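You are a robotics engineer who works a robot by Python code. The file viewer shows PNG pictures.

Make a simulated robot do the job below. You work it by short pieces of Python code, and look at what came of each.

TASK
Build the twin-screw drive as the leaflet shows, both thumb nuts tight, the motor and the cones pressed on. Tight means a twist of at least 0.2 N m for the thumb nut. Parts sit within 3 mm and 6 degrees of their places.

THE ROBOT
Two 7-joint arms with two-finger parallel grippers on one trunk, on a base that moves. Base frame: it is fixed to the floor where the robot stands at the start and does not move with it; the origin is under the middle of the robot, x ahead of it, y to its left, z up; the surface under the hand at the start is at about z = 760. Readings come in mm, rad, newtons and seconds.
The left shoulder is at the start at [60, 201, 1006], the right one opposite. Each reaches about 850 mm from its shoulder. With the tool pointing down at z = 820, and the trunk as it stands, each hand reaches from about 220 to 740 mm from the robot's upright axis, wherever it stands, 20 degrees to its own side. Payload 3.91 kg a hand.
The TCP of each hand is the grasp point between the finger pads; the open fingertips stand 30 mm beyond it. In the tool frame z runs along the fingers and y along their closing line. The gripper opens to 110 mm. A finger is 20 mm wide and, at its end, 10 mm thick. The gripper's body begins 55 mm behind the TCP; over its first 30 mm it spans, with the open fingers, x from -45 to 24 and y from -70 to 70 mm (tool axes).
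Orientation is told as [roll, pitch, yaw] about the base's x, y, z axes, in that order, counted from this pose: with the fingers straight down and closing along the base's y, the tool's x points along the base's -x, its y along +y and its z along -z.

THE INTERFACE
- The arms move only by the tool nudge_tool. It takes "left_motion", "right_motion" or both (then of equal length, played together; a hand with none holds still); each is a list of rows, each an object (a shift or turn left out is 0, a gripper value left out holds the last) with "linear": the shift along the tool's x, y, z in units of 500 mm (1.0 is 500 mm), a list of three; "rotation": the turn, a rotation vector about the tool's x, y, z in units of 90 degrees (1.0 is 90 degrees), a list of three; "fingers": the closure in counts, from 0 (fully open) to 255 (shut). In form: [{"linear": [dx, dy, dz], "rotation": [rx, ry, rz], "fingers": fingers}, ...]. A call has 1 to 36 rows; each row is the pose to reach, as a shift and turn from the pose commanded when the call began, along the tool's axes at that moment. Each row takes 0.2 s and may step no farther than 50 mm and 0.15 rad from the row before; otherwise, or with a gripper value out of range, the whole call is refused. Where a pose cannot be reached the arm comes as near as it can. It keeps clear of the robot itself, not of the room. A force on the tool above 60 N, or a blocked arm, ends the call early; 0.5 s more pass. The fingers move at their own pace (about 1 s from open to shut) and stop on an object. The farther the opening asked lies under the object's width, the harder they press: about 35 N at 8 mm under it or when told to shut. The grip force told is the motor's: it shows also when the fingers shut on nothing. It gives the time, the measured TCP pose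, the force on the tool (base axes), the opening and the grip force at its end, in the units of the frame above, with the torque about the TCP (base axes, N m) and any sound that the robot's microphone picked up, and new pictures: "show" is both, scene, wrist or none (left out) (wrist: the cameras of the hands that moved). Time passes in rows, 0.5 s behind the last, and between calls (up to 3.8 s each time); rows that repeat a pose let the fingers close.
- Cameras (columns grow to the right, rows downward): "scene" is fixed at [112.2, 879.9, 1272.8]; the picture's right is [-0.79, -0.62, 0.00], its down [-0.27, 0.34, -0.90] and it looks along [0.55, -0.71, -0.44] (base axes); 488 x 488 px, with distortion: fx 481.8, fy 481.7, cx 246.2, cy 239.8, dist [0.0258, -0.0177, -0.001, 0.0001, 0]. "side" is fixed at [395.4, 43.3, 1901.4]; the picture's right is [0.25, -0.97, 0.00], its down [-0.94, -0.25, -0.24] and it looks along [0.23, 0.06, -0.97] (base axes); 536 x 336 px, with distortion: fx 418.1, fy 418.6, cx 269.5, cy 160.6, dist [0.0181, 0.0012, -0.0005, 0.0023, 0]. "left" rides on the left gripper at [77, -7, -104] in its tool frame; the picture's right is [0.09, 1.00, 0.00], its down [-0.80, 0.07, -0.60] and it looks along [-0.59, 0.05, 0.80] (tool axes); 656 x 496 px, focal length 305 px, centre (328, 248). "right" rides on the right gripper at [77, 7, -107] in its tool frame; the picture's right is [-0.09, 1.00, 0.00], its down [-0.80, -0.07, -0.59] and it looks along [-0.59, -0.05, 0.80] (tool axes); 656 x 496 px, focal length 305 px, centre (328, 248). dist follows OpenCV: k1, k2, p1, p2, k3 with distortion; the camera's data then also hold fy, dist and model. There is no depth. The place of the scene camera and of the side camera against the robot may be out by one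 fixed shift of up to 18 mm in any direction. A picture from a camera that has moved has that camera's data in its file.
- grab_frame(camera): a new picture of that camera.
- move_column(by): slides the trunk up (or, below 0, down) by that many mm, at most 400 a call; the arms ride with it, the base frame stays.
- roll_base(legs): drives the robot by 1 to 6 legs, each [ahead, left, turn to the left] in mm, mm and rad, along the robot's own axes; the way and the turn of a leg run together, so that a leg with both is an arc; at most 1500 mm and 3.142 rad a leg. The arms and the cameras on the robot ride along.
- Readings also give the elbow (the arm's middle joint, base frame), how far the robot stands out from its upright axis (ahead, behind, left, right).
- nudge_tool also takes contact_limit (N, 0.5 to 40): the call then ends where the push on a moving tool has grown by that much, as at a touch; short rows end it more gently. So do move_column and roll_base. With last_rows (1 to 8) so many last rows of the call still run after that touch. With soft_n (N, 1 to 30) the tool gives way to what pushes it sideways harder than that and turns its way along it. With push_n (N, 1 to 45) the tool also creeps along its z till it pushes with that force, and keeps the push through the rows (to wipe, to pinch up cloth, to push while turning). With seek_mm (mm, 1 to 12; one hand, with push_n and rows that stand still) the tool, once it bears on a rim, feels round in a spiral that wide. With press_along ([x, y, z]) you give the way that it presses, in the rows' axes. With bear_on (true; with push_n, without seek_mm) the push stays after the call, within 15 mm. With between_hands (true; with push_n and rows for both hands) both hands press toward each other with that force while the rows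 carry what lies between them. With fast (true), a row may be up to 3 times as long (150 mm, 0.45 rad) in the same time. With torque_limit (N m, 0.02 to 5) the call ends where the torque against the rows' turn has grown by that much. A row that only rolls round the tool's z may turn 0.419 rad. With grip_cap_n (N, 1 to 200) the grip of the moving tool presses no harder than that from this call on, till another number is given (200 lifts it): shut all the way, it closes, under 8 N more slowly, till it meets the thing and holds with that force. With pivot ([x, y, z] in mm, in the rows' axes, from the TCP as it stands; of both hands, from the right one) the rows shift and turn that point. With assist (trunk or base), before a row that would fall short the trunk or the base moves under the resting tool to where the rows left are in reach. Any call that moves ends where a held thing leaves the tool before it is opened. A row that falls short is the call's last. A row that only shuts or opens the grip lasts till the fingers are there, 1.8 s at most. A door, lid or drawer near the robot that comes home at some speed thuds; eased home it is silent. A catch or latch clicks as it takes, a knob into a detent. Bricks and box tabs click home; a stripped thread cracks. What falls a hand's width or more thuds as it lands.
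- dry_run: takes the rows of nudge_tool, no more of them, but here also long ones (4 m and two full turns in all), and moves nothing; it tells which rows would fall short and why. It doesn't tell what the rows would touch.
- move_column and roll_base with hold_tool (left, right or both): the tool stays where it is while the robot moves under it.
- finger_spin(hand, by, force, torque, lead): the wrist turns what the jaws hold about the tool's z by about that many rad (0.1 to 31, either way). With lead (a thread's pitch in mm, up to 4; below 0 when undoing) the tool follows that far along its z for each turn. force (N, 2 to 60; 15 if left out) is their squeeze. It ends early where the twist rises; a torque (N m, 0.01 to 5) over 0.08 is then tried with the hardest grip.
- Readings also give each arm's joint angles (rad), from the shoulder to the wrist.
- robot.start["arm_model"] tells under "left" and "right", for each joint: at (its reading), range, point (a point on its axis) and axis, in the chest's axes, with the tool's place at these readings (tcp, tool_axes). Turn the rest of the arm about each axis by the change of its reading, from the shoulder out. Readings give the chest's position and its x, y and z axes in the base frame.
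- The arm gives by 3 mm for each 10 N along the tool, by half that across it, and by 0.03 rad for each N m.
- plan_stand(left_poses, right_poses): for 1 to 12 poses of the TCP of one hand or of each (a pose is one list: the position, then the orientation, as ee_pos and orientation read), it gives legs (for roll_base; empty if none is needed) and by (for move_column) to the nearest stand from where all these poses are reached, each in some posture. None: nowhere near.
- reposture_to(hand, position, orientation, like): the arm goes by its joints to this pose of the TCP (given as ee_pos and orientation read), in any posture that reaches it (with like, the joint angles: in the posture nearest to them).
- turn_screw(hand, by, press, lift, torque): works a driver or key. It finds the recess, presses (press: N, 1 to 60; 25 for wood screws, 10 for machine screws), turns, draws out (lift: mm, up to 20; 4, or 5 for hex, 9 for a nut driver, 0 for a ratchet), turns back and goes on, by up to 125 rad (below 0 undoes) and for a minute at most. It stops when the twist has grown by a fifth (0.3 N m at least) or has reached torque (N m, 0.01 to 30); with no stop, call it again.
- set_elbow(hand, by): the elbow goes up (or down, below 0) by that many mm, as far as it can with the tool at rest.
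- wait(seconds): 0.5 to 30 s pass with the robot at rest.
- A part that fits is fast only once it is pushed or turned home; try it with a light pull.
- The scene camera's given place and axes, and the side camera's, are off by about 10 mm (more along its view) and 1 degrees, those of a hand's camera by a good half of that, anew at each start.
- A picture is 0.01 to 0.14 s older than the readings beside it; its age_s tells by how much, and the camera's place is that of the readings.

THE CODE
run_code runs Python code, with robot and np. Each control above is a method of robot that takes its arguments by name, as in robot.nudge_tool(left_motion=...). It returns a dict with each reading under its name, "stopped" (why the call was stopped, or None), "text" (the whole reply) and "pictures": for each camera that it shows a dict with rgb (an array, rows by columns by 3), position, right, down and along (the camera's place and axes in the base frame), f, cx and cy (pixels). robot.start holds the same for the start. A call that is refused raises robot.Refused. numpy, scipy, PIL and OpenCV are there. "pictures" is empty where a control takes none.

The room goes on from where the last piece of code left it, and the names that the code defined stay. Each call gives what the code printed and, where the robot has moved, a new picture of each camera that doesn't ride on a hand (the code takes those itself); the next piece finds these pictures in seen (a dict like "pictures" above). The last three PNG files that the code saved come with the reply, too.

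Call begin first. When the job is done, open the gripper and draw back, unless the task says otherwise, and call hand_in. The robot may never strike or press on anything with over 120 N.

Request:
begin()

```text
The code runs in /workdir/runs/start0.
time_s: 0.0
left_ee_pos: [370.3, 249.1, 1098.0]
left_orientation: [-0.001, 0.002, 0.0]
left_contact_force: [-0.2, -0.9, -0.2]
left_torque: [0.0, 0.02, 0.01]
left_width: 110.2
left_finger_force: 0.1
left_joint angles: [-0.143, 0.014, 0.045, 1.691, -0.346, 1.508, 0.223]
left_elbow: [63.0, 316.1, 1323.8]
right_ee_pos: [444.9, -35.2, 1027.8]
right_orientation: [0.001, 0.001, -0.001]
right_contact_force: [-0.1, -0.8, 0.0]
right_torque: [0.0, 0.0, -0.05]
right_width: 110.2
right_finger_force: 0.1
right_joint angles: [-0.485, 0.52, 0.091, 1.506, -0.349, 1.326, 0.689]
right_elbow: [211.4, -226.3, 1306.4]
trunk travel left (down, up): [-450.0, 140.0]
robot x, y, heading: [0.8, 1.8, -0.003]
stands out: [497.0, 287.0, 385.0, 298.0]
chest position: [0.2, 1.4, 1005.9]
chest axes: [[1.0, 0.0, -0.0015], [0.0, 1.0, -0.0005], [0.0015, 0.0005, 1.0]]
at 0 s; pictures: scene, side
```

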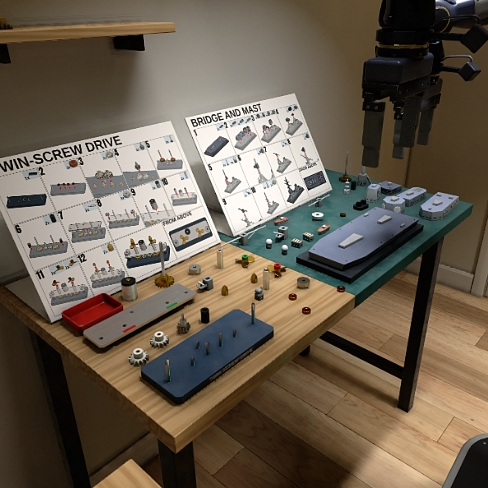

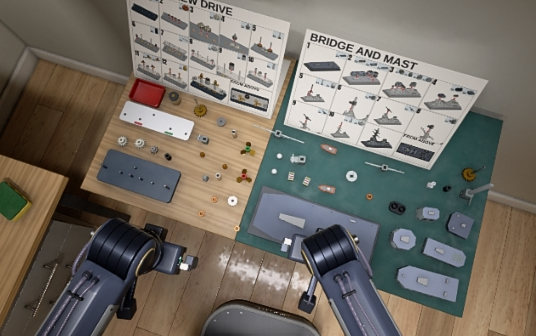

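```python
import json
from PIL import Image
print({k:(v if k not in('pictures','text') else None) for k,v in robot.start.items()})
for c in ['left','right']:
    r=robot.grab_frame(camera=c)
    print(r.keys())
    p=r['pictures'][c]
    print({k:v for k,v in p.items() if k!='rgb'})
    Image.fromarray(p['rgb']).save(f'{c}.png')
p=robot.start['pictures']['scene']
print({k:v for k,v in p.items() if k!='rgb'})
Image.fromarray(p['rgb']).resize((1464,1464),Image.LANCZOS).save('s.png')
```

```text
{'stopped': None, 'text': None, 'time_s': 0.0, 'left_ee_pos': [370.3, 249.1, 1098.0], 'left_orientation': [-0.001, 0.002, 0.0], 'left_contact_force': [-0.2, -0.9, -0.2], 'left_torque': [0.0, 0.02, 0.01], 'left_width': 110.2, 'left_finger_force': 0.1, 'left_joint angles': [-0.143, 0.014, 0.045, 1.691, -0.346, 1.508, 0.223], 'left_elbow': [63.0, 316.1, 1323.8], 'right_ee_pos': [444.9, -35.2, 1027.8], 'right_orientation': [0.001, 0.001, -0.001], 'right_contact_force': [-0.1, -0.8, 0.0], 'right_torque': [0.0, 0.0, -0.05], 'right_width': 110.2, 'right_finger_force': 0.1, 'right_joint angles': [-0.485, 0.52, 0.091, 1.506, -0.349, 1.326, 0.689], 'right_elbow': [211.4, -226.3, 1306.4], 'trunk travel left (down, up)': [-450.0, 140.0], 'robot x, y, heading': [0.8, 1.8, -0.003], 'stands out': [497.0, 287.0, 385.0, 298.0], 'chest position': [0.2, 1.4, 1005.9], 'chest axes': [[1.0, 0.0, -0.0015], [0.0, 1.0, -0.0005], [0.0015, 0.0005, 1.0]], 'pictures': None, 'arm_model': {'left': {'at': [-0.14347, 0.01431, 0.0452, 1.69053, -0.34505, 1.50866, 0.22288], 'range': [[-2.25147, 2.25147], [-1.46608, 2.05949], [-2.56563, 2.56563], [0.03491, 2.6529], [-2.86234, 2.86234], [-2.00713, 2.00713], [-3.00197, 3.00197]], 'point': [[58.7, 145.8, -150.8], [58.5, 200.9, 0.4], [59.8, 235.4, 95.7], [62.8, 316.0, 318.2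], [160.0, 294.0, 312.2], [366.5, 247.2, 299.4], [366.7, 247.2, 229.4]], 'axis': [[-0.0014, 0.3424, 0.9396], [0.1436, 0.9299, -0.3387], [-0.0127, -0.3405, -0.9402], [0.1881, 0.9227, -0.3367], [-0.9735, 0.2204, 0.0603], [0.2209, 0.9753, 0.001], [-0.002, -0.0005, 1.0]], 'slides': [False, False, False, False, False, False, False], 'tcp': [366.9, 247.3, 94.4], 'tool_axes': [[-1.0, -0.0001, -0.002], [-0.0001, 1.0, 0.0005], [0.002, 0.0005, -1.0]]}, 'right': {'at': [-0.4852, 0.52098, 0.09058, 1.5057, -0.34959, 1.32662, 0.68941], 'range': [[-2.25147, 2.25147], [-1.46608, 2.05949], [-2.56563, 2.56563], [0.03491, 2.6529], [-2.86234, 2.86234], [-2.00713, 2.00713], [-3.00197, 3.00197]], 'point': [[58.7, -146.7, -150.9], [58.5, -201.9, 0.2], [103.0, -210.0, 91.0], [206.9, -228.9, 302.7], [281.7, -167.3, 278.8], [440.7, -36.3, 227.9], [440.8, -36.3, 157.9]], 'axis': [[0.0014, 0.3434, -0.9392], [-0.4669, 0.8308, 0.3031], [0.4389, -0.0798, 0.895], [-0.5344, 0.7776, 0.3314], [0.7494, 0.6172, -0.2398], [-0.636, 0.7717, -0.0011], [0.0022, 0.0004, -1.0]], 'slides': [False, False, False, False, False, False, False], 'tcp': [441.1, -36.3, 22.9], 'tool_axes': [[-1.0, 0.0001, -0.0022], [0.0001, 1.0, 0.0004], [0.0022, 0.0004, -1.0]]}}}
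dict_keys(['stopped', 'text', 'taken', 'pictures'])
{'position': array([ 294.7,  242.8, 1202.4]), 'right': array([-8.96e-02,  9.96e-01, -4.00e-04]), 'down': array([0.8022, 0.0723, 0.5927]), 'along': array([ 0.5903,  0.0528, -0.8054]), 'f': 305.0, 'cx': 328.0, 'cy': 248.0, 'age_s': 0.05}
dict_keys(['stopped', 'text', 'taken', 'pictures'])
{'position': array([ 368.4,  -28.6, 1134.3]), 'right': array([8.740e-02, 9.962e-01, 4.000e-04]), 'down': array([ 0.8011, -0.0706,  0.5945]), 'along': array([ 0.5922, -0.0517, -0.8041]), 'f': 305.0, 'cx': 328.0, 'cy': 248.0, 'age_s': 0.046}
{'position': array([ 112.2,  879.9, 1272.8]), 'right': array([-0.7874, -0.6165,  0.    ]), 'down': array([-0.2687,  0.3432, -0.9   ]), 'along': array([ 0.5548, -0.7086, -0.4359]), 'f': 481.8, 'cx': 246.2, 'cy': 239.8, 'fy': 481.7, 'dist': array([ 0.0258, -0.0177, -0.001 ,  0.0001,  0.    ]), 'model': 'radial', 'age_s': 0.031}
at 0 s; pictures: left.png, right.png, s.png
```

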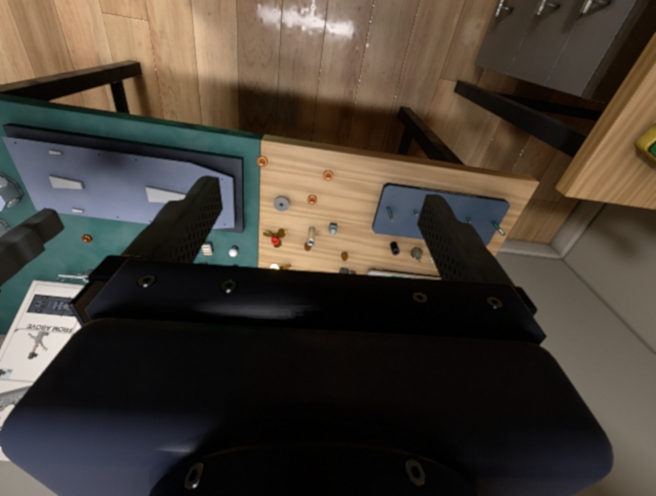

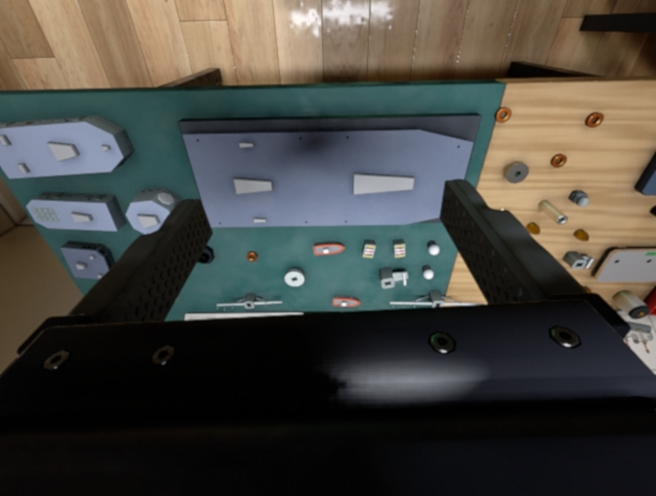

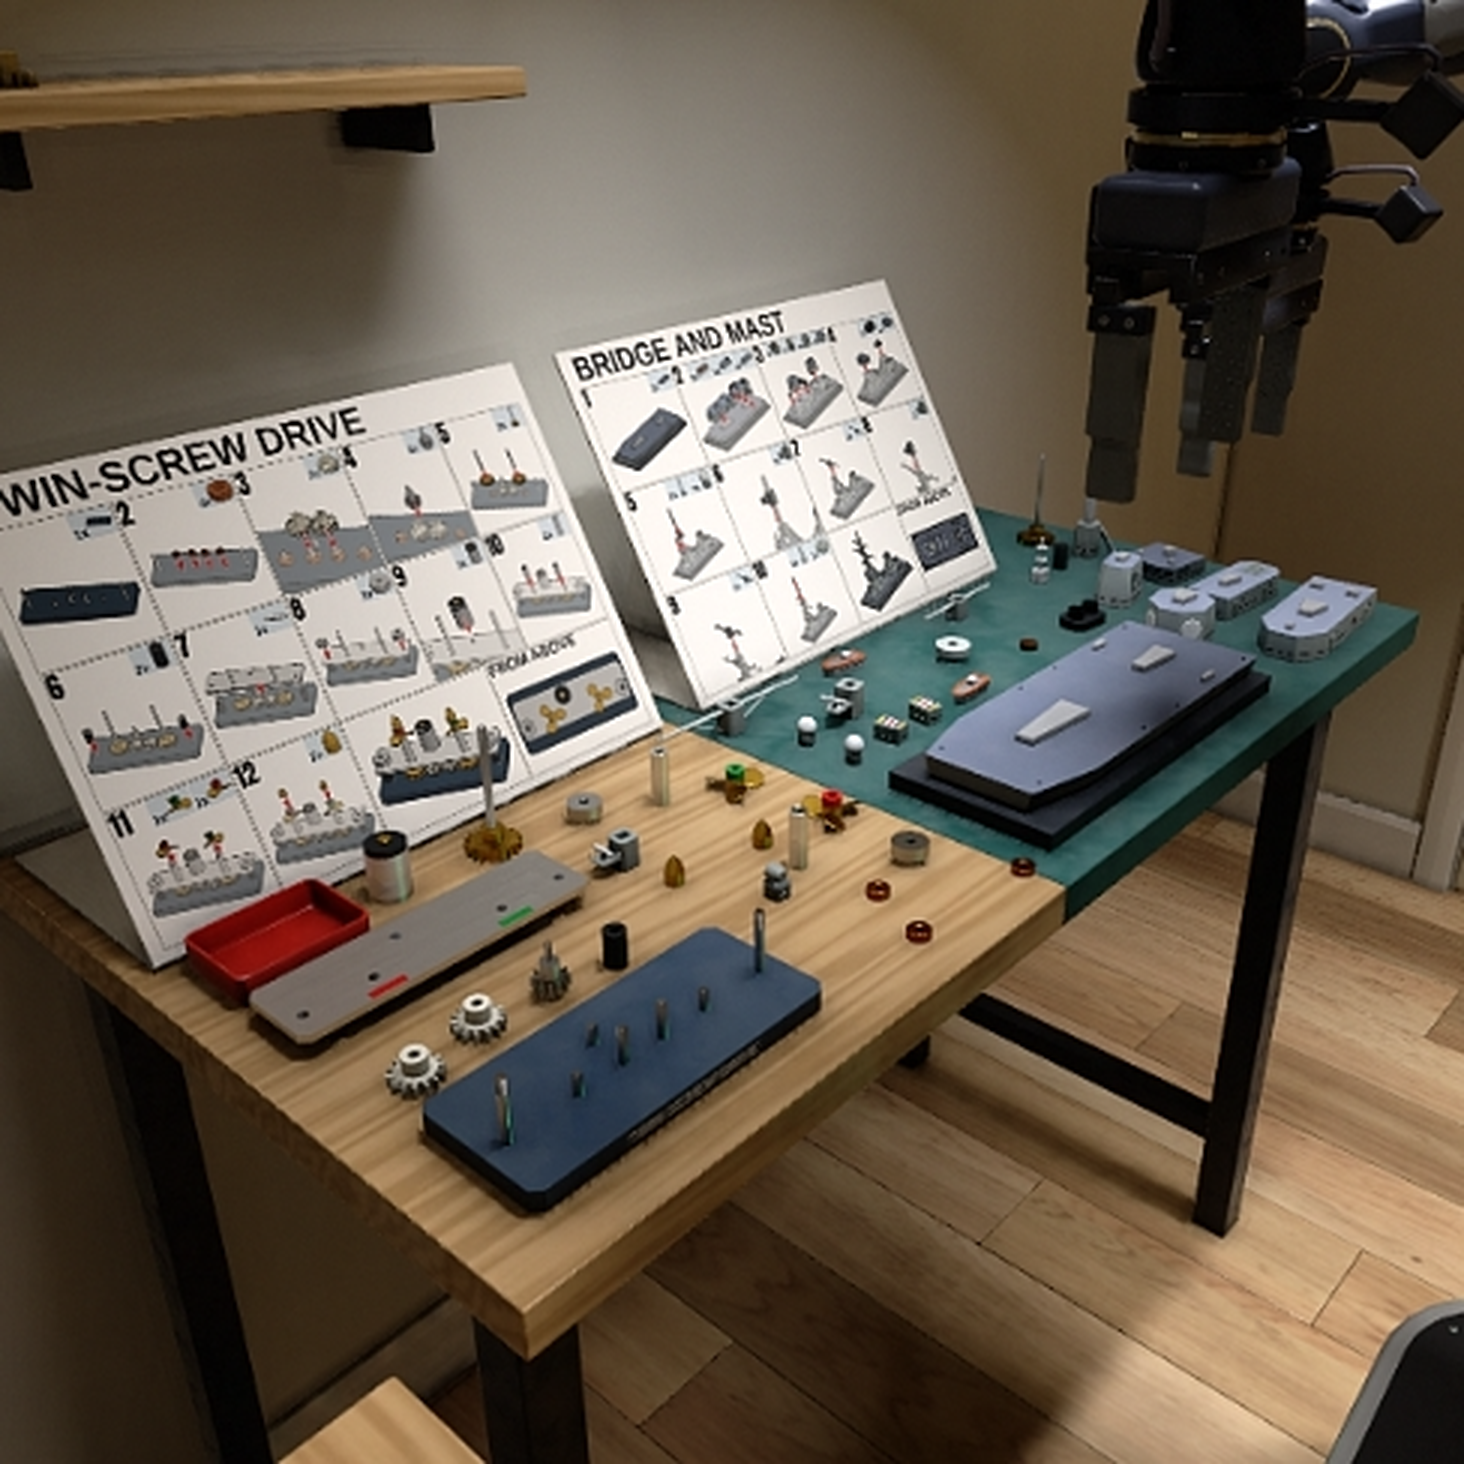

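```python
import cv2, time
from scipy.spatial.transform import Rotation as Rot
R0=np.array([[-1,0,0],[0,1,0],[0,0,-1.]])
def rpy2R(o): return Rot.from_euler('xyz',o).as_matrix()@R0
def R2rpy(R): return Rot.from_matrix(R@R0.T).as_euler('xyz')
def ray(p,u,v):
    x=(u-p['cx'])/p['f']; y=(v-p['cy'])/p.get('fy',p['f'])
    if 'dist' in p:
        K=np.array([[p['f'],0,p['cx']],[0,p['fy'],p['cy']],[0,0,1]])
        x,y=cv2.undistortPoints(np.array([[[u,v]]],float),K,np.array(p['dist']))[0,0]
    d=p['along']+x*p['right']+y*p['down']
    return d/np.linalg.norm(d)
def onz(p,u,v,z):
    d=ray(p,u,v); t=(z-p['position'][2])/d[2]; return p['position']+t*d
def proj(p,X):
    X=np.atleast_2d(X)-p['position']
    c=np.stack([X@p['right'],X@p['down'],X@p['along']],1)
    if 'dist' in p:
        K=np.array([[p['f'],0,p['cx']],[0,p['fy'],p['cy']],[0,0,1]])
        return cv2.projectPoints(c,np.zeros(3),np.zeros(3),K,np.array(p['dist']))[0][:,0]
    return np.stack([p['cx']+p['f']*c[:,0]/c[:,2],p['cy']+p['f']*c[:,1]/c[:,2]],1)
def crop(p,box,s,name):
    im=Image.fromarray(p['rgb'] if isinstance(p,dict) else p).crop(box)
    im.resize((int(im.width*s),int(im.height*s)),Image.BICUBIC).save(name)
side0=robot.start['pictures']['side']; scene0=robot.start['pictures']['scene']
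crop(side0,(60,0,536,336),3.3,'side.png')
for n,(u,v) in dict(base=(139,176),plate=(156,121),tableFL=(80,187),tableFM=(236,240),tableFR=(462,315),tableBR=(503,120),leafL=(135,78),leafR=(272,118),shaft2=(469,175),wash4=(369,196),spacer2=(447,188),nut=(232,201)).items():
    print(n,onz(side0,u,v,760).round())
```

```text
base [534. 456. 760.]
plate [699. 461. 760.]
tableFL [463. 603. 760.]
tableFM [434. 146. 760.]
tableFR [ 400. -464.  760.]
tableBR [ 952. -500.  760.]
leafL [811. 563. 760.]
leafR [793. 140. 760.]
shaft2 [ 768. -430.  760.]
wash4 [ 641. -175.  760.]
spacer2 [ 717. -377.  760.]
nut [532. 186. 760.]
at 0 s; pictures: side.png
```

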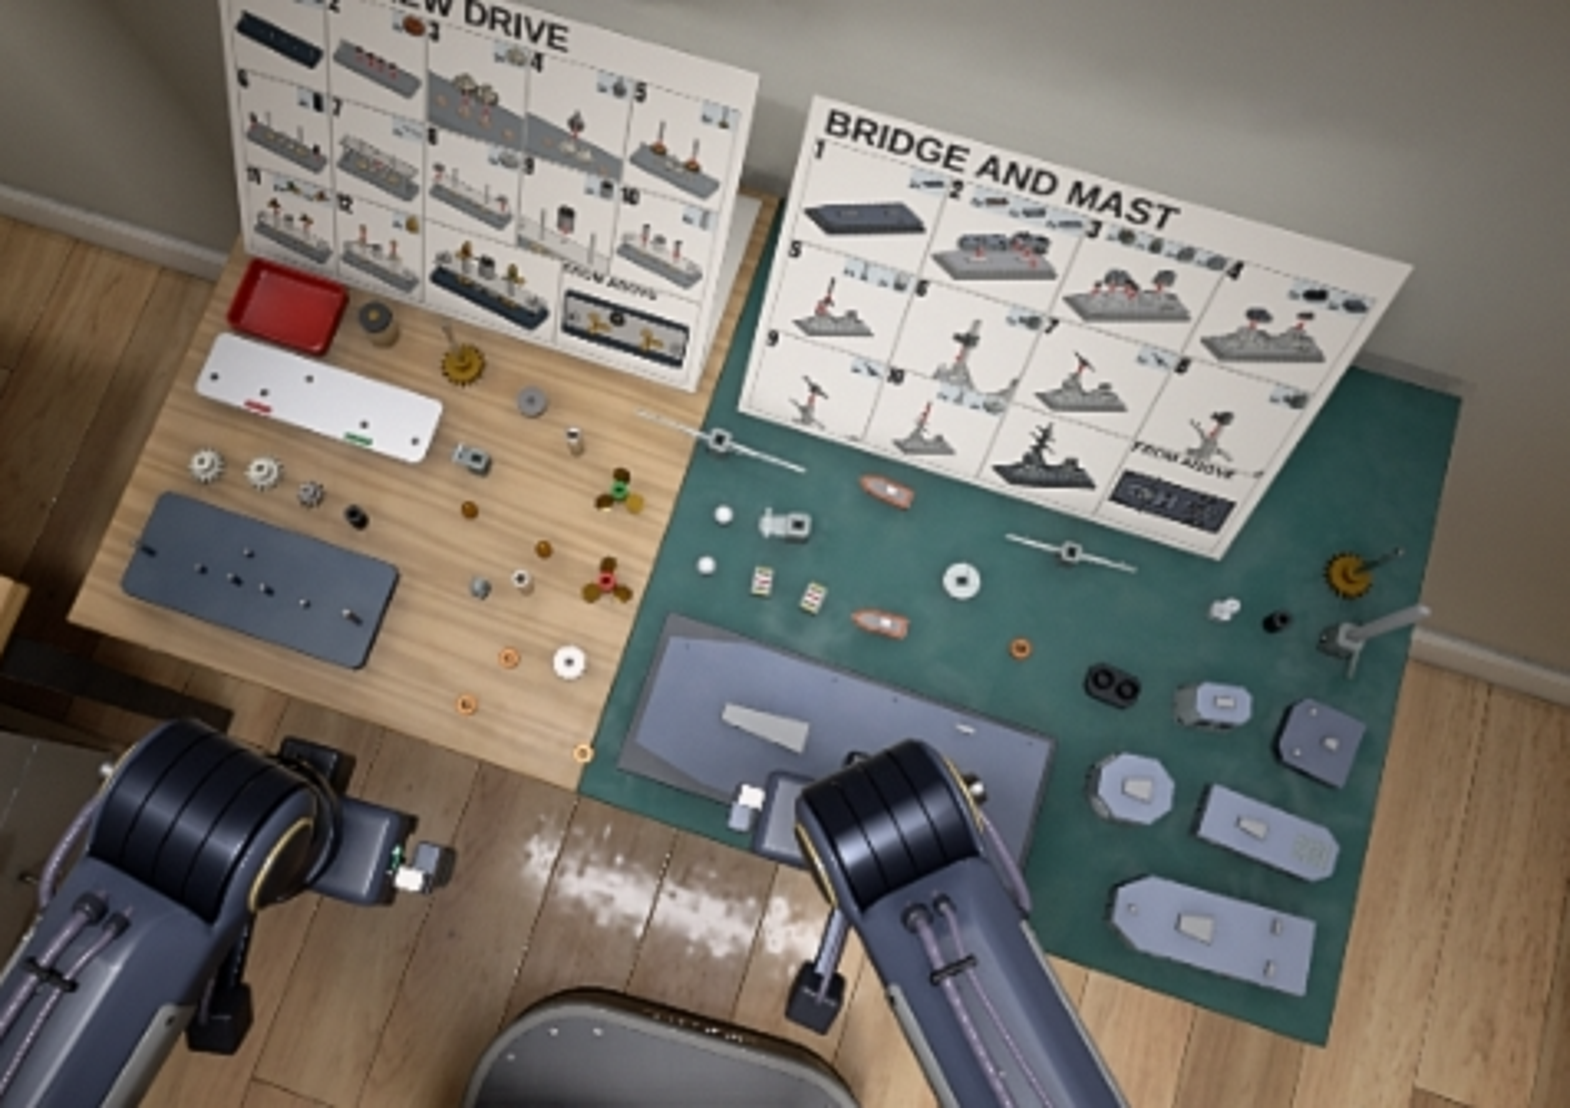

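```python
def tri(obs):
    A=np.zeros((3,3)); b=np.zeros(3)
    for p,u,v in obs:
        d=ray(p,u,v); M=np.eye(3)-np.outer(d,d); A+=M; b+=M@p['position']
    X=np.linalg.solve(A,b)
    err=[np.linalg.norm(np.cross(X-p['position'],ray(p,u,v))) for p,u,v in obs]
    return X.round(1),np.round(err,1)
S=lambda u,v:(side0,u/3.3+60,v/3.3)
C=lambda u,v:(scene0,u/3,v/3)
print('leaf TR',tri([S(758,75),C(514,362)]))
print('leaf BR',tri([S(697,391),C(662,728)]))
print('leaf BL',tri([S(247,255),C(158,965)]))
print('table FL',tri([S(68,618),C(527,1313)]))
print('table FM',tri([S(580,792),C(1063,885)]))
print('table FR',tri([S(1326,1045),C(1418,612)]))
print('cab',tri([S(27,587),C(403,1378)]))
print('leaf2 TR',tri([S(1413,266),C(884,279)]))
print('leaf2 TL',tri([S(815,95),C(556,353)]))
print('shaft top',tri([S(447,328),C(483,728)]))
for u,v in [(205,334),(232,301),(317,322)]: print(onz(side0,u,v,300).round())
crop(scene0,(0,110,240,330),6,'leaf.png')
```

```text
leaf TR (array([ 919.7,  130.1, 1045. ]), array([7., 7.]))
leaf BR (array([776.3, 136.1, 785.7]), array([6., 6.]))
leaf BL (array([799.2, 547.7, 787. ]), array([4.8, 4.8]))
table FL (array([458.5, 588.6, 780.6]), array([3.9, 3.9]))
table FM (array([430.9, 144.3, 781.5]), array([1.9, 1.9]))
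table FR (array([ 388.5, -452.6,  789.7]), array([7.2, 7.2]))
cab (array([477.6, 636.9, 772.1]), array([0.8, 0.8]))
leaf2 TR (array([ 885.9, -321.5, 1050.9]), array([7.1, 7.1]))
leaf2 TL (array([ 915.5,   89. , 1045. ]), array([6.1, 6.1]))
shaft top (array([749.2, 335.4, 870.8]), array([4.6, 4.6]))
[104. 206. 300.]
[236. 143. 300.]
[ 245. -172.  300.]
at 0 s; pictures: leaf.png
```

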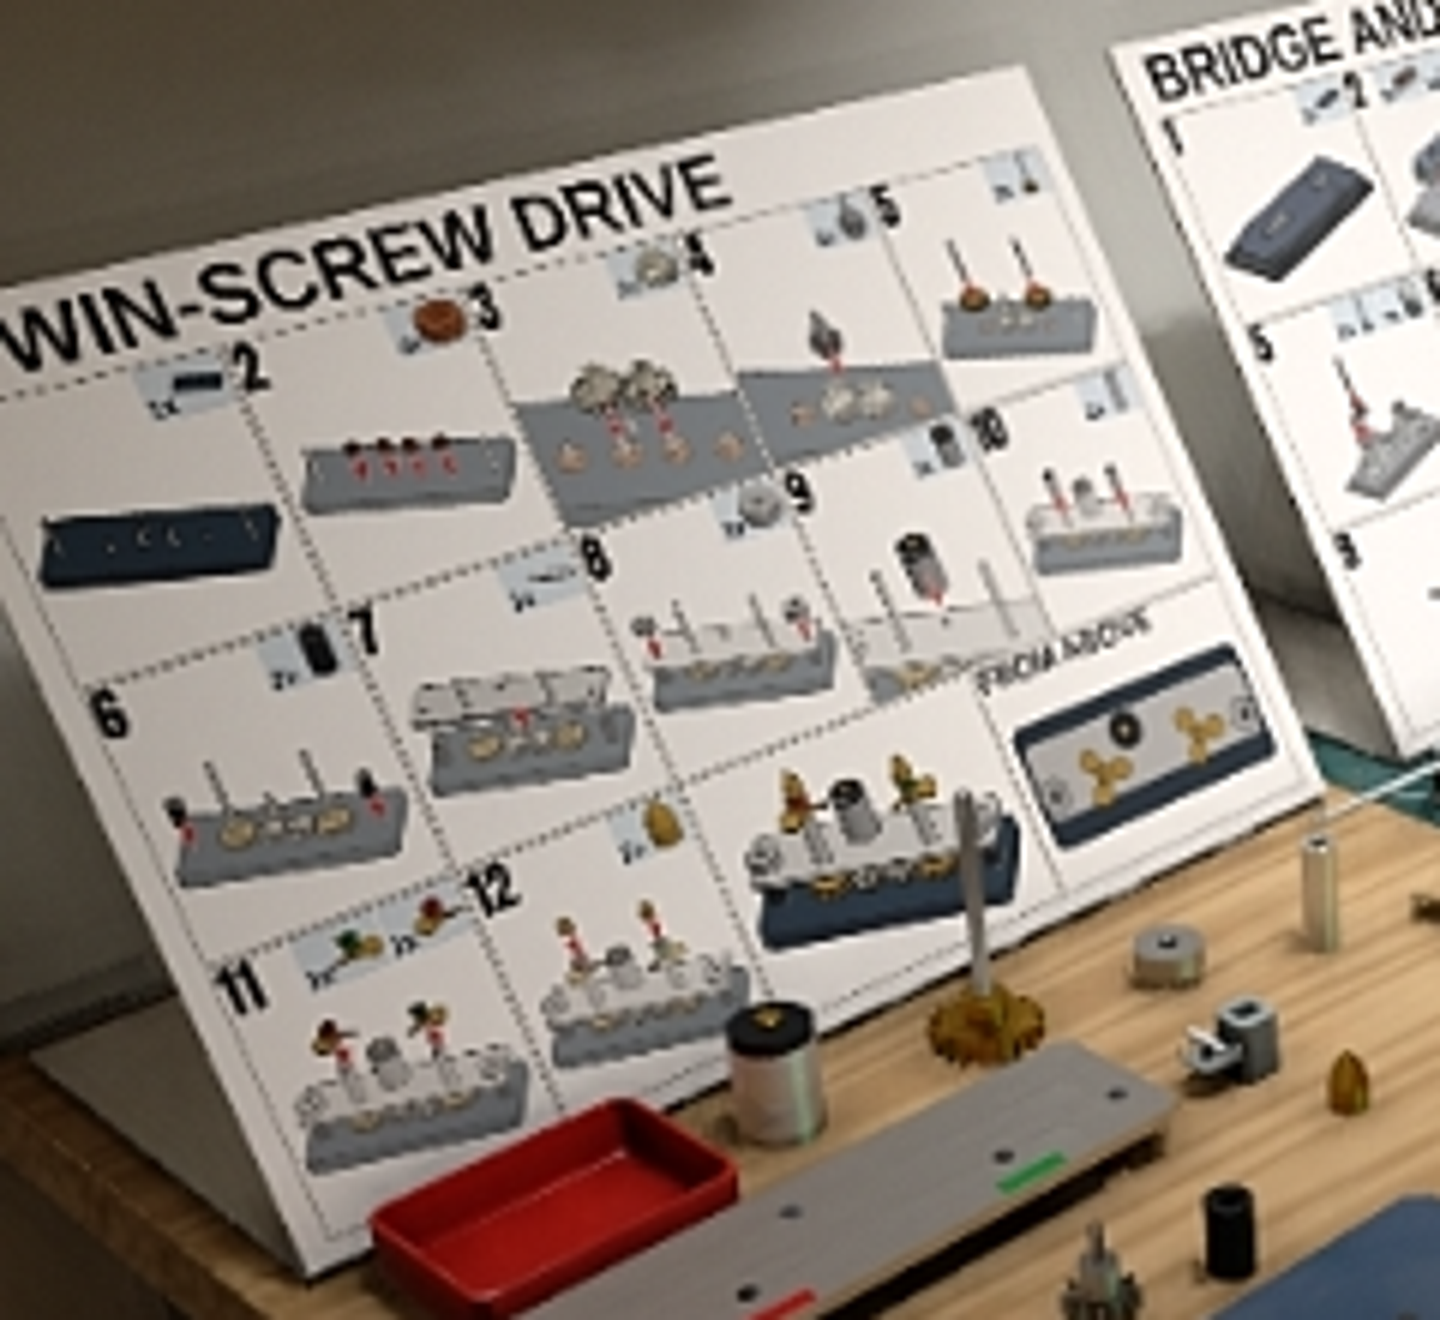

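```python
ST=dict(robot.start)
def upd(r):
    for k,v in r.items():
        if k not in('pictures',): ST[k]=v
    return r
def pose(h): return np.array(ST[h+'_ee_pos'],float), rpy2R(ST[h+'_orientation'])
def brief(r,h):
    print(h,'pos',r[h+'_ee_pos'],'ori',r[h+'_orientation'],'F',r[h+'_contact_force'],'T',r[h+'_torque'],'w',r[h+'_width'],'ff',r[h+'_finger_force'],'stop',r['stopped'])
r=upd(robot.roll_base(legs=[[80,250,0]]))
print(r['text'])
```

```text
time_s: 1.9
left_ee_pos: [451.3, 493.6, 1098.7]
left_orientation: [0.001, 0.001, -0.003]
left_contact_force: [0.7, -0.4, 0.3]
left_torque: [0.04, 0.0, -0.01]
left_width: 110.2
left_finger_force: 0.1
left_joint angles: [-0.145, 0.014, 0.047, 1.691, -0.344, 1.51, 0.223]
left_elbow: [148.8, 562.3, 1324.9]
right_ee_pos: [524.9, 209.0, 1026.6]
right_orientation: [0.0, 0.003, -0.004]
right_contact_force: [-0.6, -0.1, -0.5]
right_torque: [0.01, 0.0, 0.0]
right_width: 110.2
right_finger_force: 0.1
right_joint angles: [-0.483, 0.52, 0.091, 1.506, -0.349, 1.328, 0.688]
right_elbow: [288.1, 19.3, 1309.9]
trunk travel left (down, up): [-450.0, 140.0]
robot x, y, heading: [79.7, 245.7, -0.009]
stands out: [497.0, 287.0, 385.0, 299.0]
chest position: [81.8, 246.6, 1005.4]
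chest axes: [[1.0, -0.0018, -0.0015], [0.0018, 1.0, 0.0], [0.0015, 0.0, 1.0]]
at 2 s; pictures: scene, side
```

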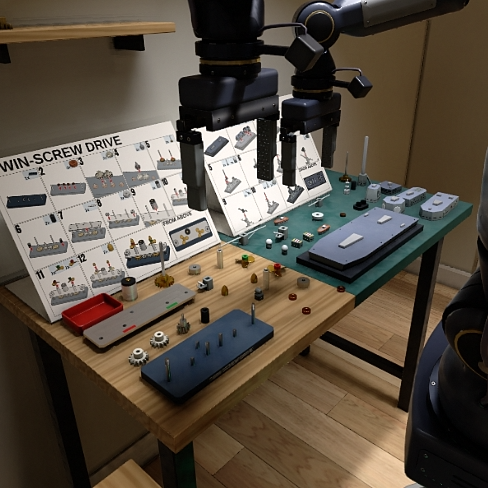

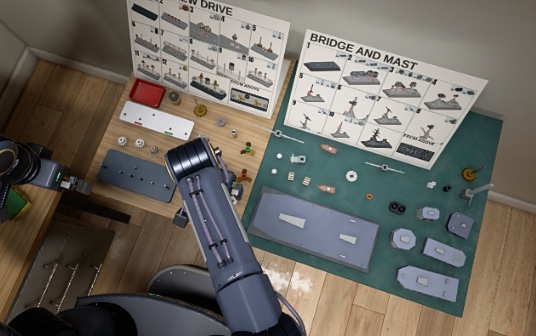

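```python
from scipy.spatial.transform import Slerp
def mkrows(p0,Ra,wps,step=40,rstep=0.12,fingers=None):
    rows=[]; pp,Rp=p0,Ra
    for (p1,R1) in wps:
        p1=np.array(p1,float)
        rv=Rot.from_matrix(Rp.T@R1).as_rotvec()
        n=max(1,int(np.ceil(np.linalg.norm(p1-pp)/step)),int(np.ceil(np.linalg.norm(rv)/rstep)))
        for i in range(1,n+1):
            s=i/n; p=pp+(p1-pp)*s; R=Rp@Rot.from_rotvec(rv*s).as_matrix()
            row={'linear':(Ra.T@(p-p0)/500).tolist(),'rotation':(Rot.from_matrix(Ra.T@R).as_rotvec()/(np.pi/2)).tolist()}
            if fingers is not None: row['fingers']=int(fingers)
            rows.append(row)
        pp,Rp=p1,R1
    return rows
def nudge(h,rows,**kw):
    return upd(robot.nudge_tool(**{h+'_motion':rows},**kw))
def goto(h,p=None,o=None,step=40,rstep=0.12,fingers=None,hold=0,quiet=False,**kw):
    p0,Ra=pose(h)
    p=p0 if p is None else np.array(p,float)
    R1=Ra if o is None else (np.array(o) if np.ndim(o)==2 else rpy2R(o))
    rows=mkrows(p0,Ra,[(p,R1)],step,rstep,fingers)
    rows+= [rows[-1]]*hold
    assert len(rows)<=36,len(rows)
    r=nudge(h,rows,**kw)
    if not quiet: brief(r,h)
    return r
PICS=[]
def snap(h,name=None,s=2,tag=None):
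    r=robot.grab_frame(camera=h); p=dict(r['pictures'][h])
    if h in('left','right'):
        p['tcp'],p['R']=pose(h); p['hand']=h; p['w']=ST[h+'_width']
    p['tag']=tag; p['id']=len(PICS); PICS.append(p)
    if name:
        im=Image.fromarray(p['rgb'])
        if h in('left','right'): im=im.crop((0,0,656,330)).rotate(180)
        im.resize((int(im.width*s),int(im.height*s)),Image.BICUBIC).save(name)
    return p
r=goto('right',[440,-60,1080],[0,0,0])
r=goto('left',[720,350,1080],[0,-0.7,0])
print(r['text'])
p=snap('left','l.png',2.4)
```

```text
right pos [437.9, -58.6, 1079.8] ori [0.0, 0.003, -0.002] F [0.6, -0.1, 0.3] T [-0.02, 0.01, -0.01] w 110.2 ff 0.0 stop None
left pos [717.8, 348.9, 1078.6] ori [-0.004, -0.697, 0.003] F [-1.3, 0.6, 0.7] T [0.05, 0.0, 0.01] w 110.2 ff 0.1 stop None
time_s: 6.8
left_ee_pos: [717.8, 348.9, 1078.6]
left_orientation: [-0.004, -0.697, 0.003]
left_contact_force: [-1.3, 0.6, 0.7]
left_torque: [0.05, 0.0, 0.01]
left_width: 110.2
left_finger_force: 0.1
left_joint angles: [-0.353, 0.565, 0.023, 1.337, -0.757, 0.78, 0.668]
left_elbow: [310.9, 486.0, 1293.1]
right_ee_pos: [437.6, -59.0, 1081.1]
right_orientation: [0.0, 0.003, -0.002]
right_contact_force: [0.7, 0.2, -0.3]
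right_torque: [0.0, -0.01, -0.06]
right_width: 110.2
right_finger_force: 0.1
right_joint angles: [-0.119, -0.04, -0.115, 1.735, -0.358, 1.456, 0.047]
right_elbow: [125.9, -70.9, 1320.8]
left joints allow a turn about the tool's z of: [3.84, -3.316]
trunk travel left (down, up): [-450.0, 140.0]
robot x, y, heading: [79.7, 245.6, -0.009]
stands out: [665.0, 287.0, 311.0, 381.0]
chest position: [82.2, 245.9, 1006.7]
chest axes: [[1.0, -0.0017, -0.0017], [0.0017, 1.0, 0.0005], [0.0017, -0.0005, 1.0]]
at 7 s; pictures: scene, side, l.png
```

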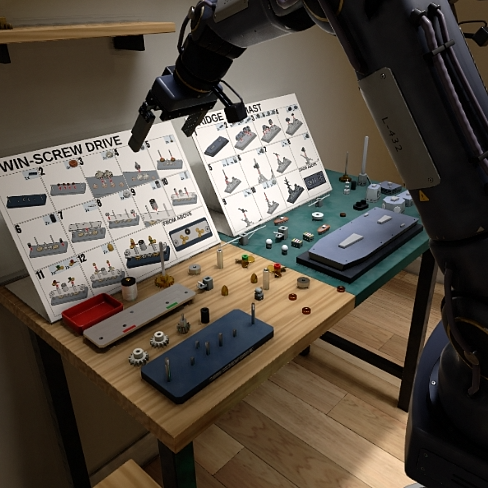

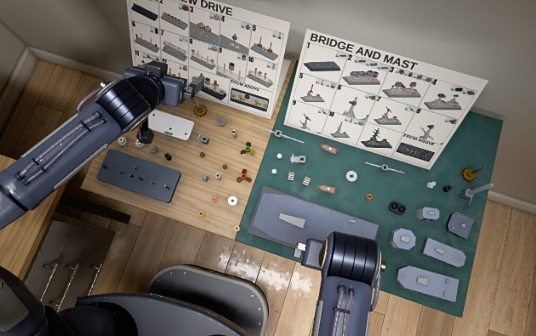

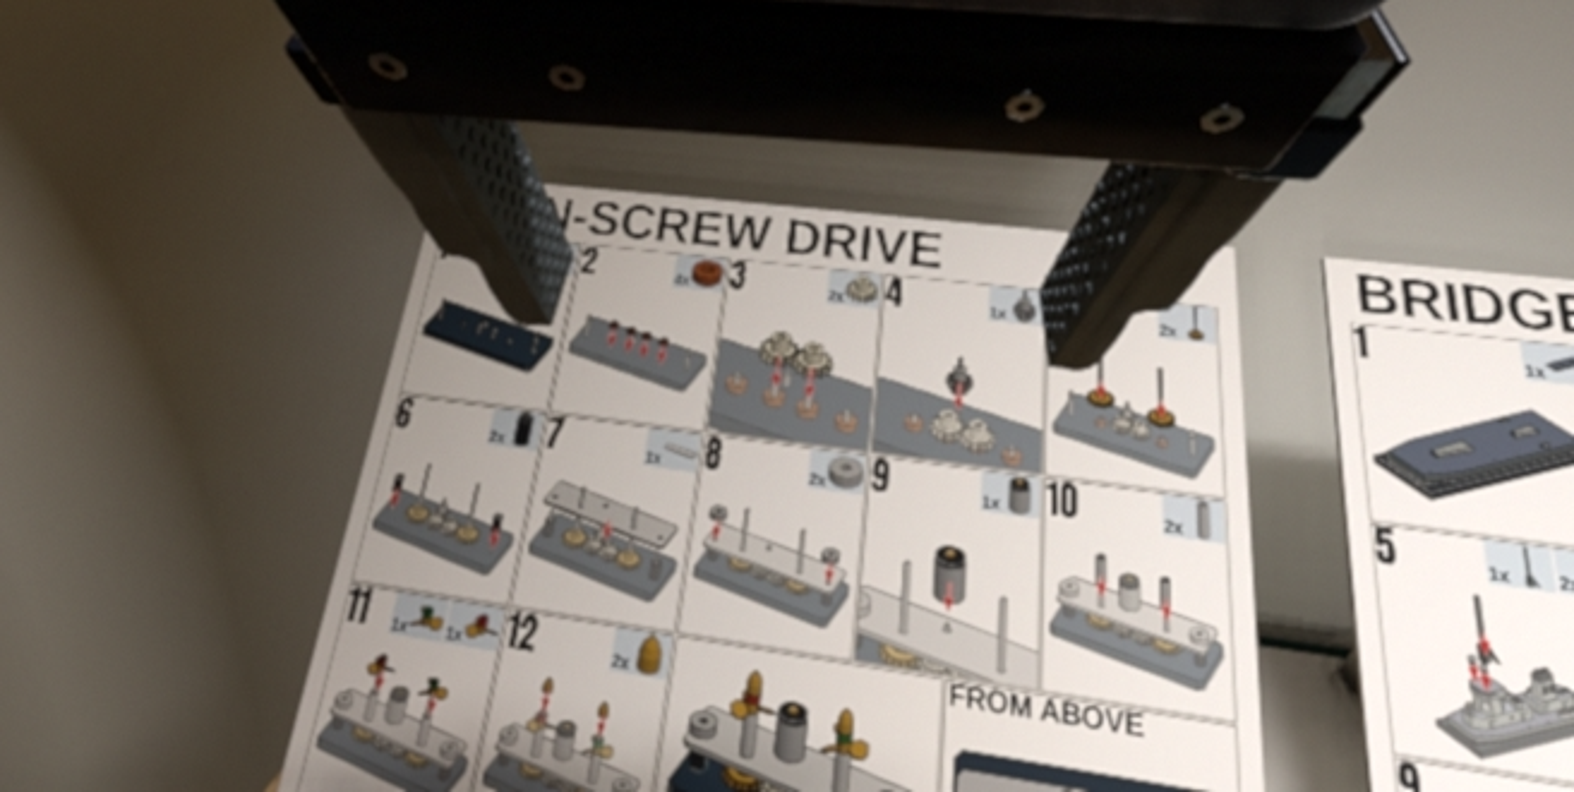

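```python
def rect_leaf(p,name,yr=(570,110),sr=(310,0),sc=3.0):
    O=np.array([788,340,775.]); ey=np.array([0.055,0.998,0]); es=np.array([0.48,-0.026,0.877])
    ys=np.arange(yr[0],yr[1],-1/sc); ss=np.arange(sr[0],sr[1],-1/sc)
    Y,Sg=np.meshgrid(ys,ss)
    X=O+(Y.ravel()[:,None]-340)*ey+Sg.ravel()[:,None]*es
    uv=proj(p,X).astype(np.float32).reshape(Y.shape+(2,))
    Image.fromarray(cv2.remap(p['rgb'],uv[...,0],uv[...,1],cv2.INTER_CUBIC)).save(name)
r=goto('left',[815,440,1010],[0,-0.75,0]); p1=snap('left'); rect_leaf(p1,'a.png',(570,300),(290,90),5)
r=goto('left',[805,260,1010],[0,-0.75,0]); p2=snap('left'); rect_leaf(p2,'b.png',(390,120),(290,90),5)
r=goto('left',[770,260,950],[0,-0.7,0]); p3=snap('left'); rect_leaf(p3,'c.png',(390,120),(190,-10),5)
```

```text
left pos [814.9, 444.5, 1011.7] ori [0.009, -0.752, -0.009] F [0.9, 0.1, 1.2] T [-0.01, 0.0, 0.01] w 110.2 ff 0.1 stop None
left pos [807.4, 255.4, 1011.2] ori [0.002, -0.75, 0.0] F [1.5, 0.5, -0.5] T [0.03, -0.02, -0.01] w 110.2 ff 0.1 stop None
left pos [768.7, 260.5, 950.1] ori [-0.007, -0.706, 0.004] F [0.2, 0.4, -0.7] T [0.03, -0.02, 0.01] w 110.2 ff 0.0 stop None
at 11 s; pictures: scene, side, a.png, b.png, c.png
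```

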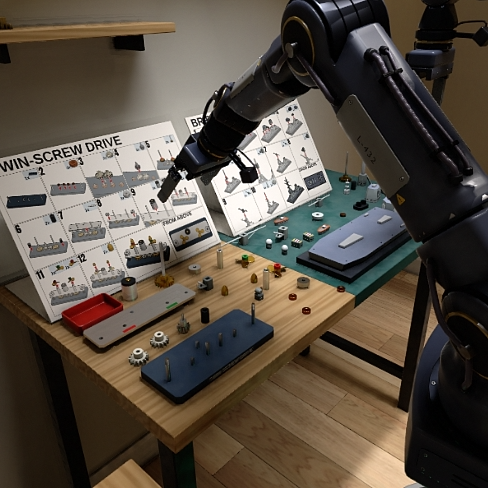

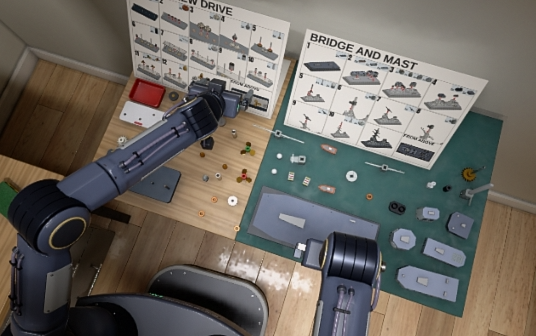

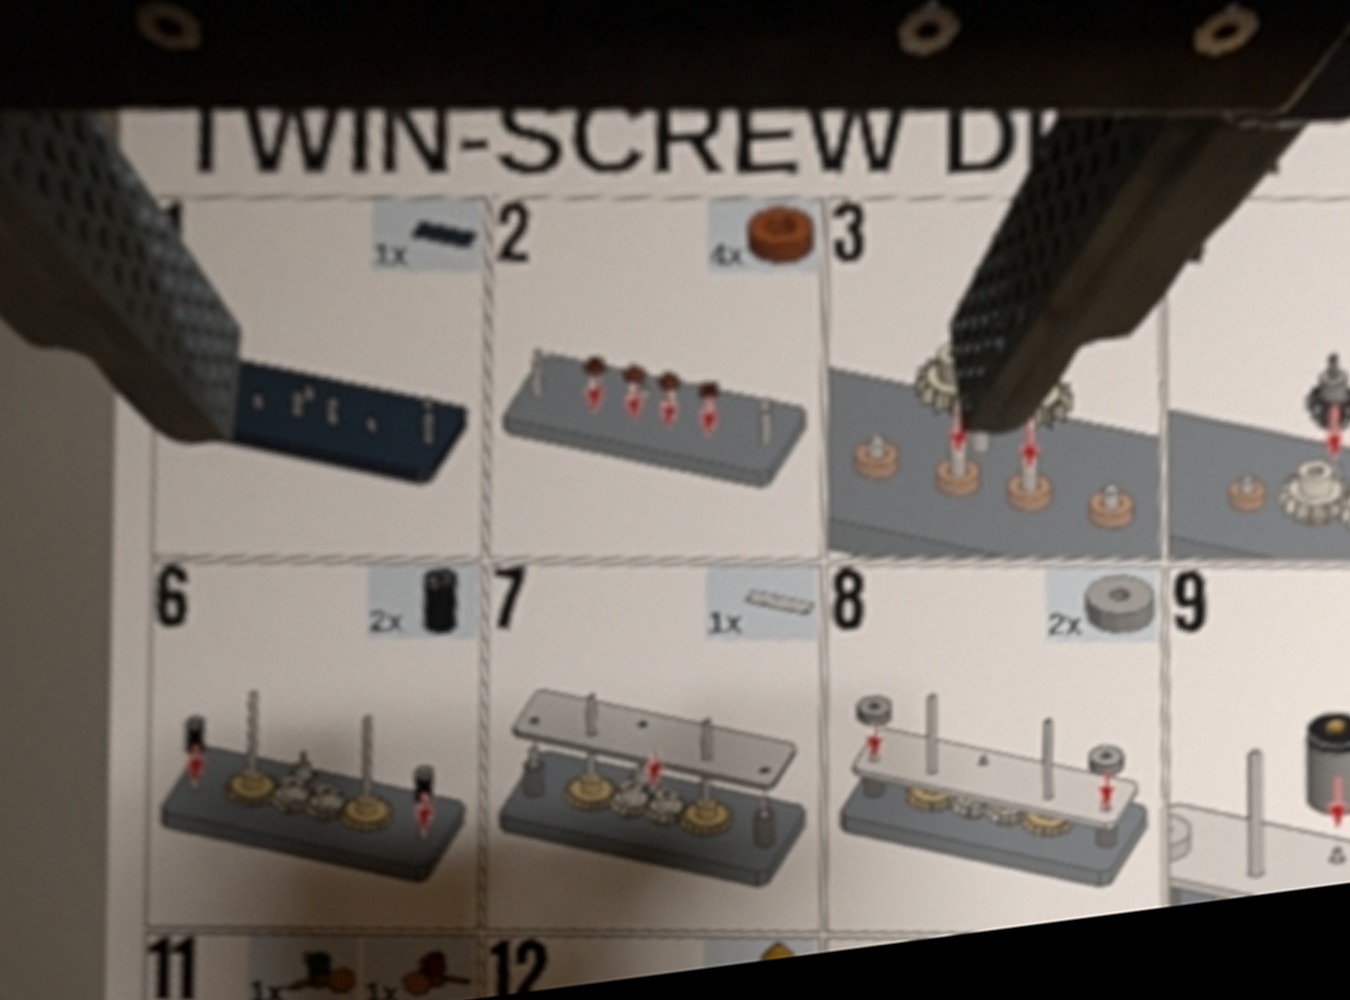

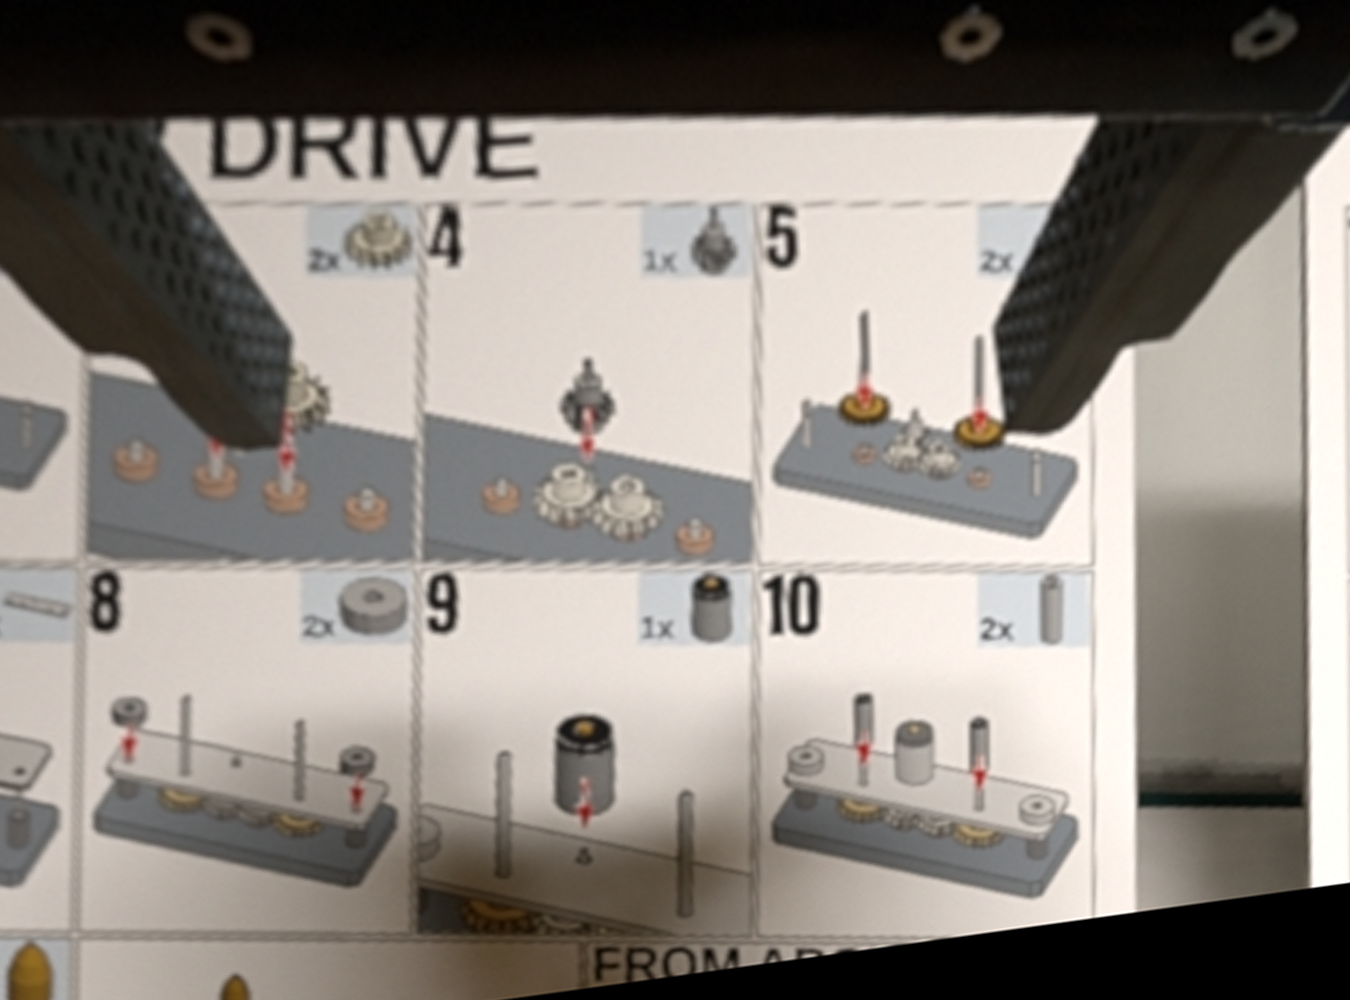

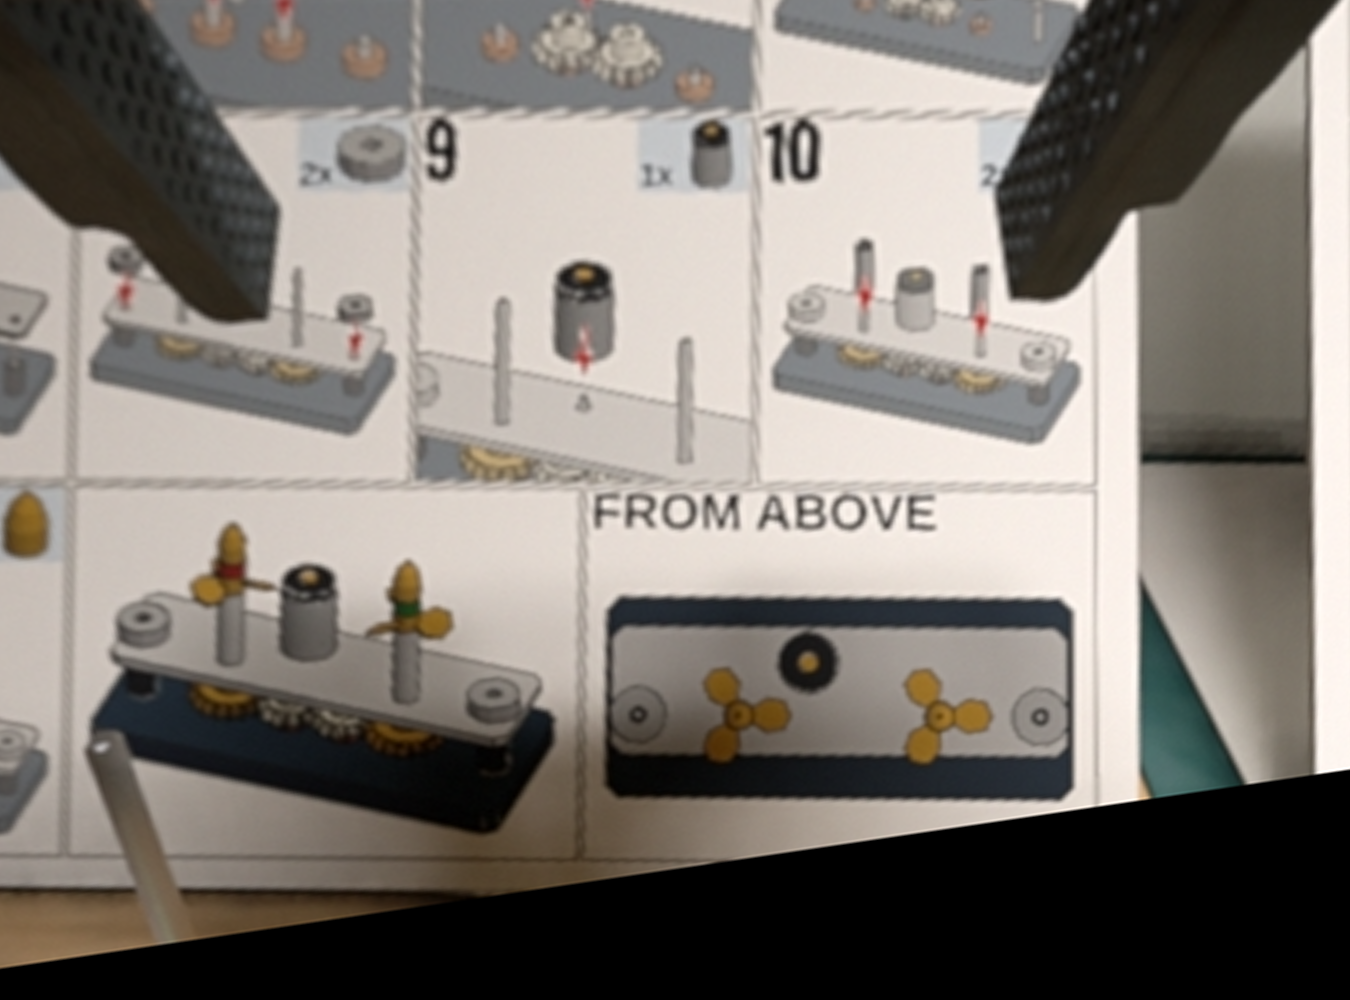

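```python
r=goto('left',[765,440,955],[0,-0.65,0],hold=2); p4=snap('left'); rect_leaf(p4,'a.png',(570,300),(190,-30),5)
r=goto('left',[640,450,950],[0,0,0],hold=2); p5=snap('left','b.png',2.4)
r=goto('left',[540,450,920],[0,0,0],hold=2); p6=snap('left','c.png',2.4)
```

```text
left pos [767.2, 439.6, 954.9] ori [0.0, -0.646, -0.002] F [-0.7, -0.3, 0.2] T [0.01, -0.02, 0.0] w 110.2 ff 0.0 stop None
left pos [638.3, 448.3, 950.9] ori [0.001, 0.004, -0.001] F [0.8, -0.3, 0.4] T [0.02, 0.01, 0.0] w 110.2 ff 0.1 stop None
left pos [539.4, 449.9, 919.1] ori [0.001, 0.0, 0.007] F [-0.3, 0.1, 0.3] T [-0.01, 0.01, 0.01] w 110.2 ff 0.1 stop None
at 16 s; pictures: scene, side, a.png, b.png, c.png
```

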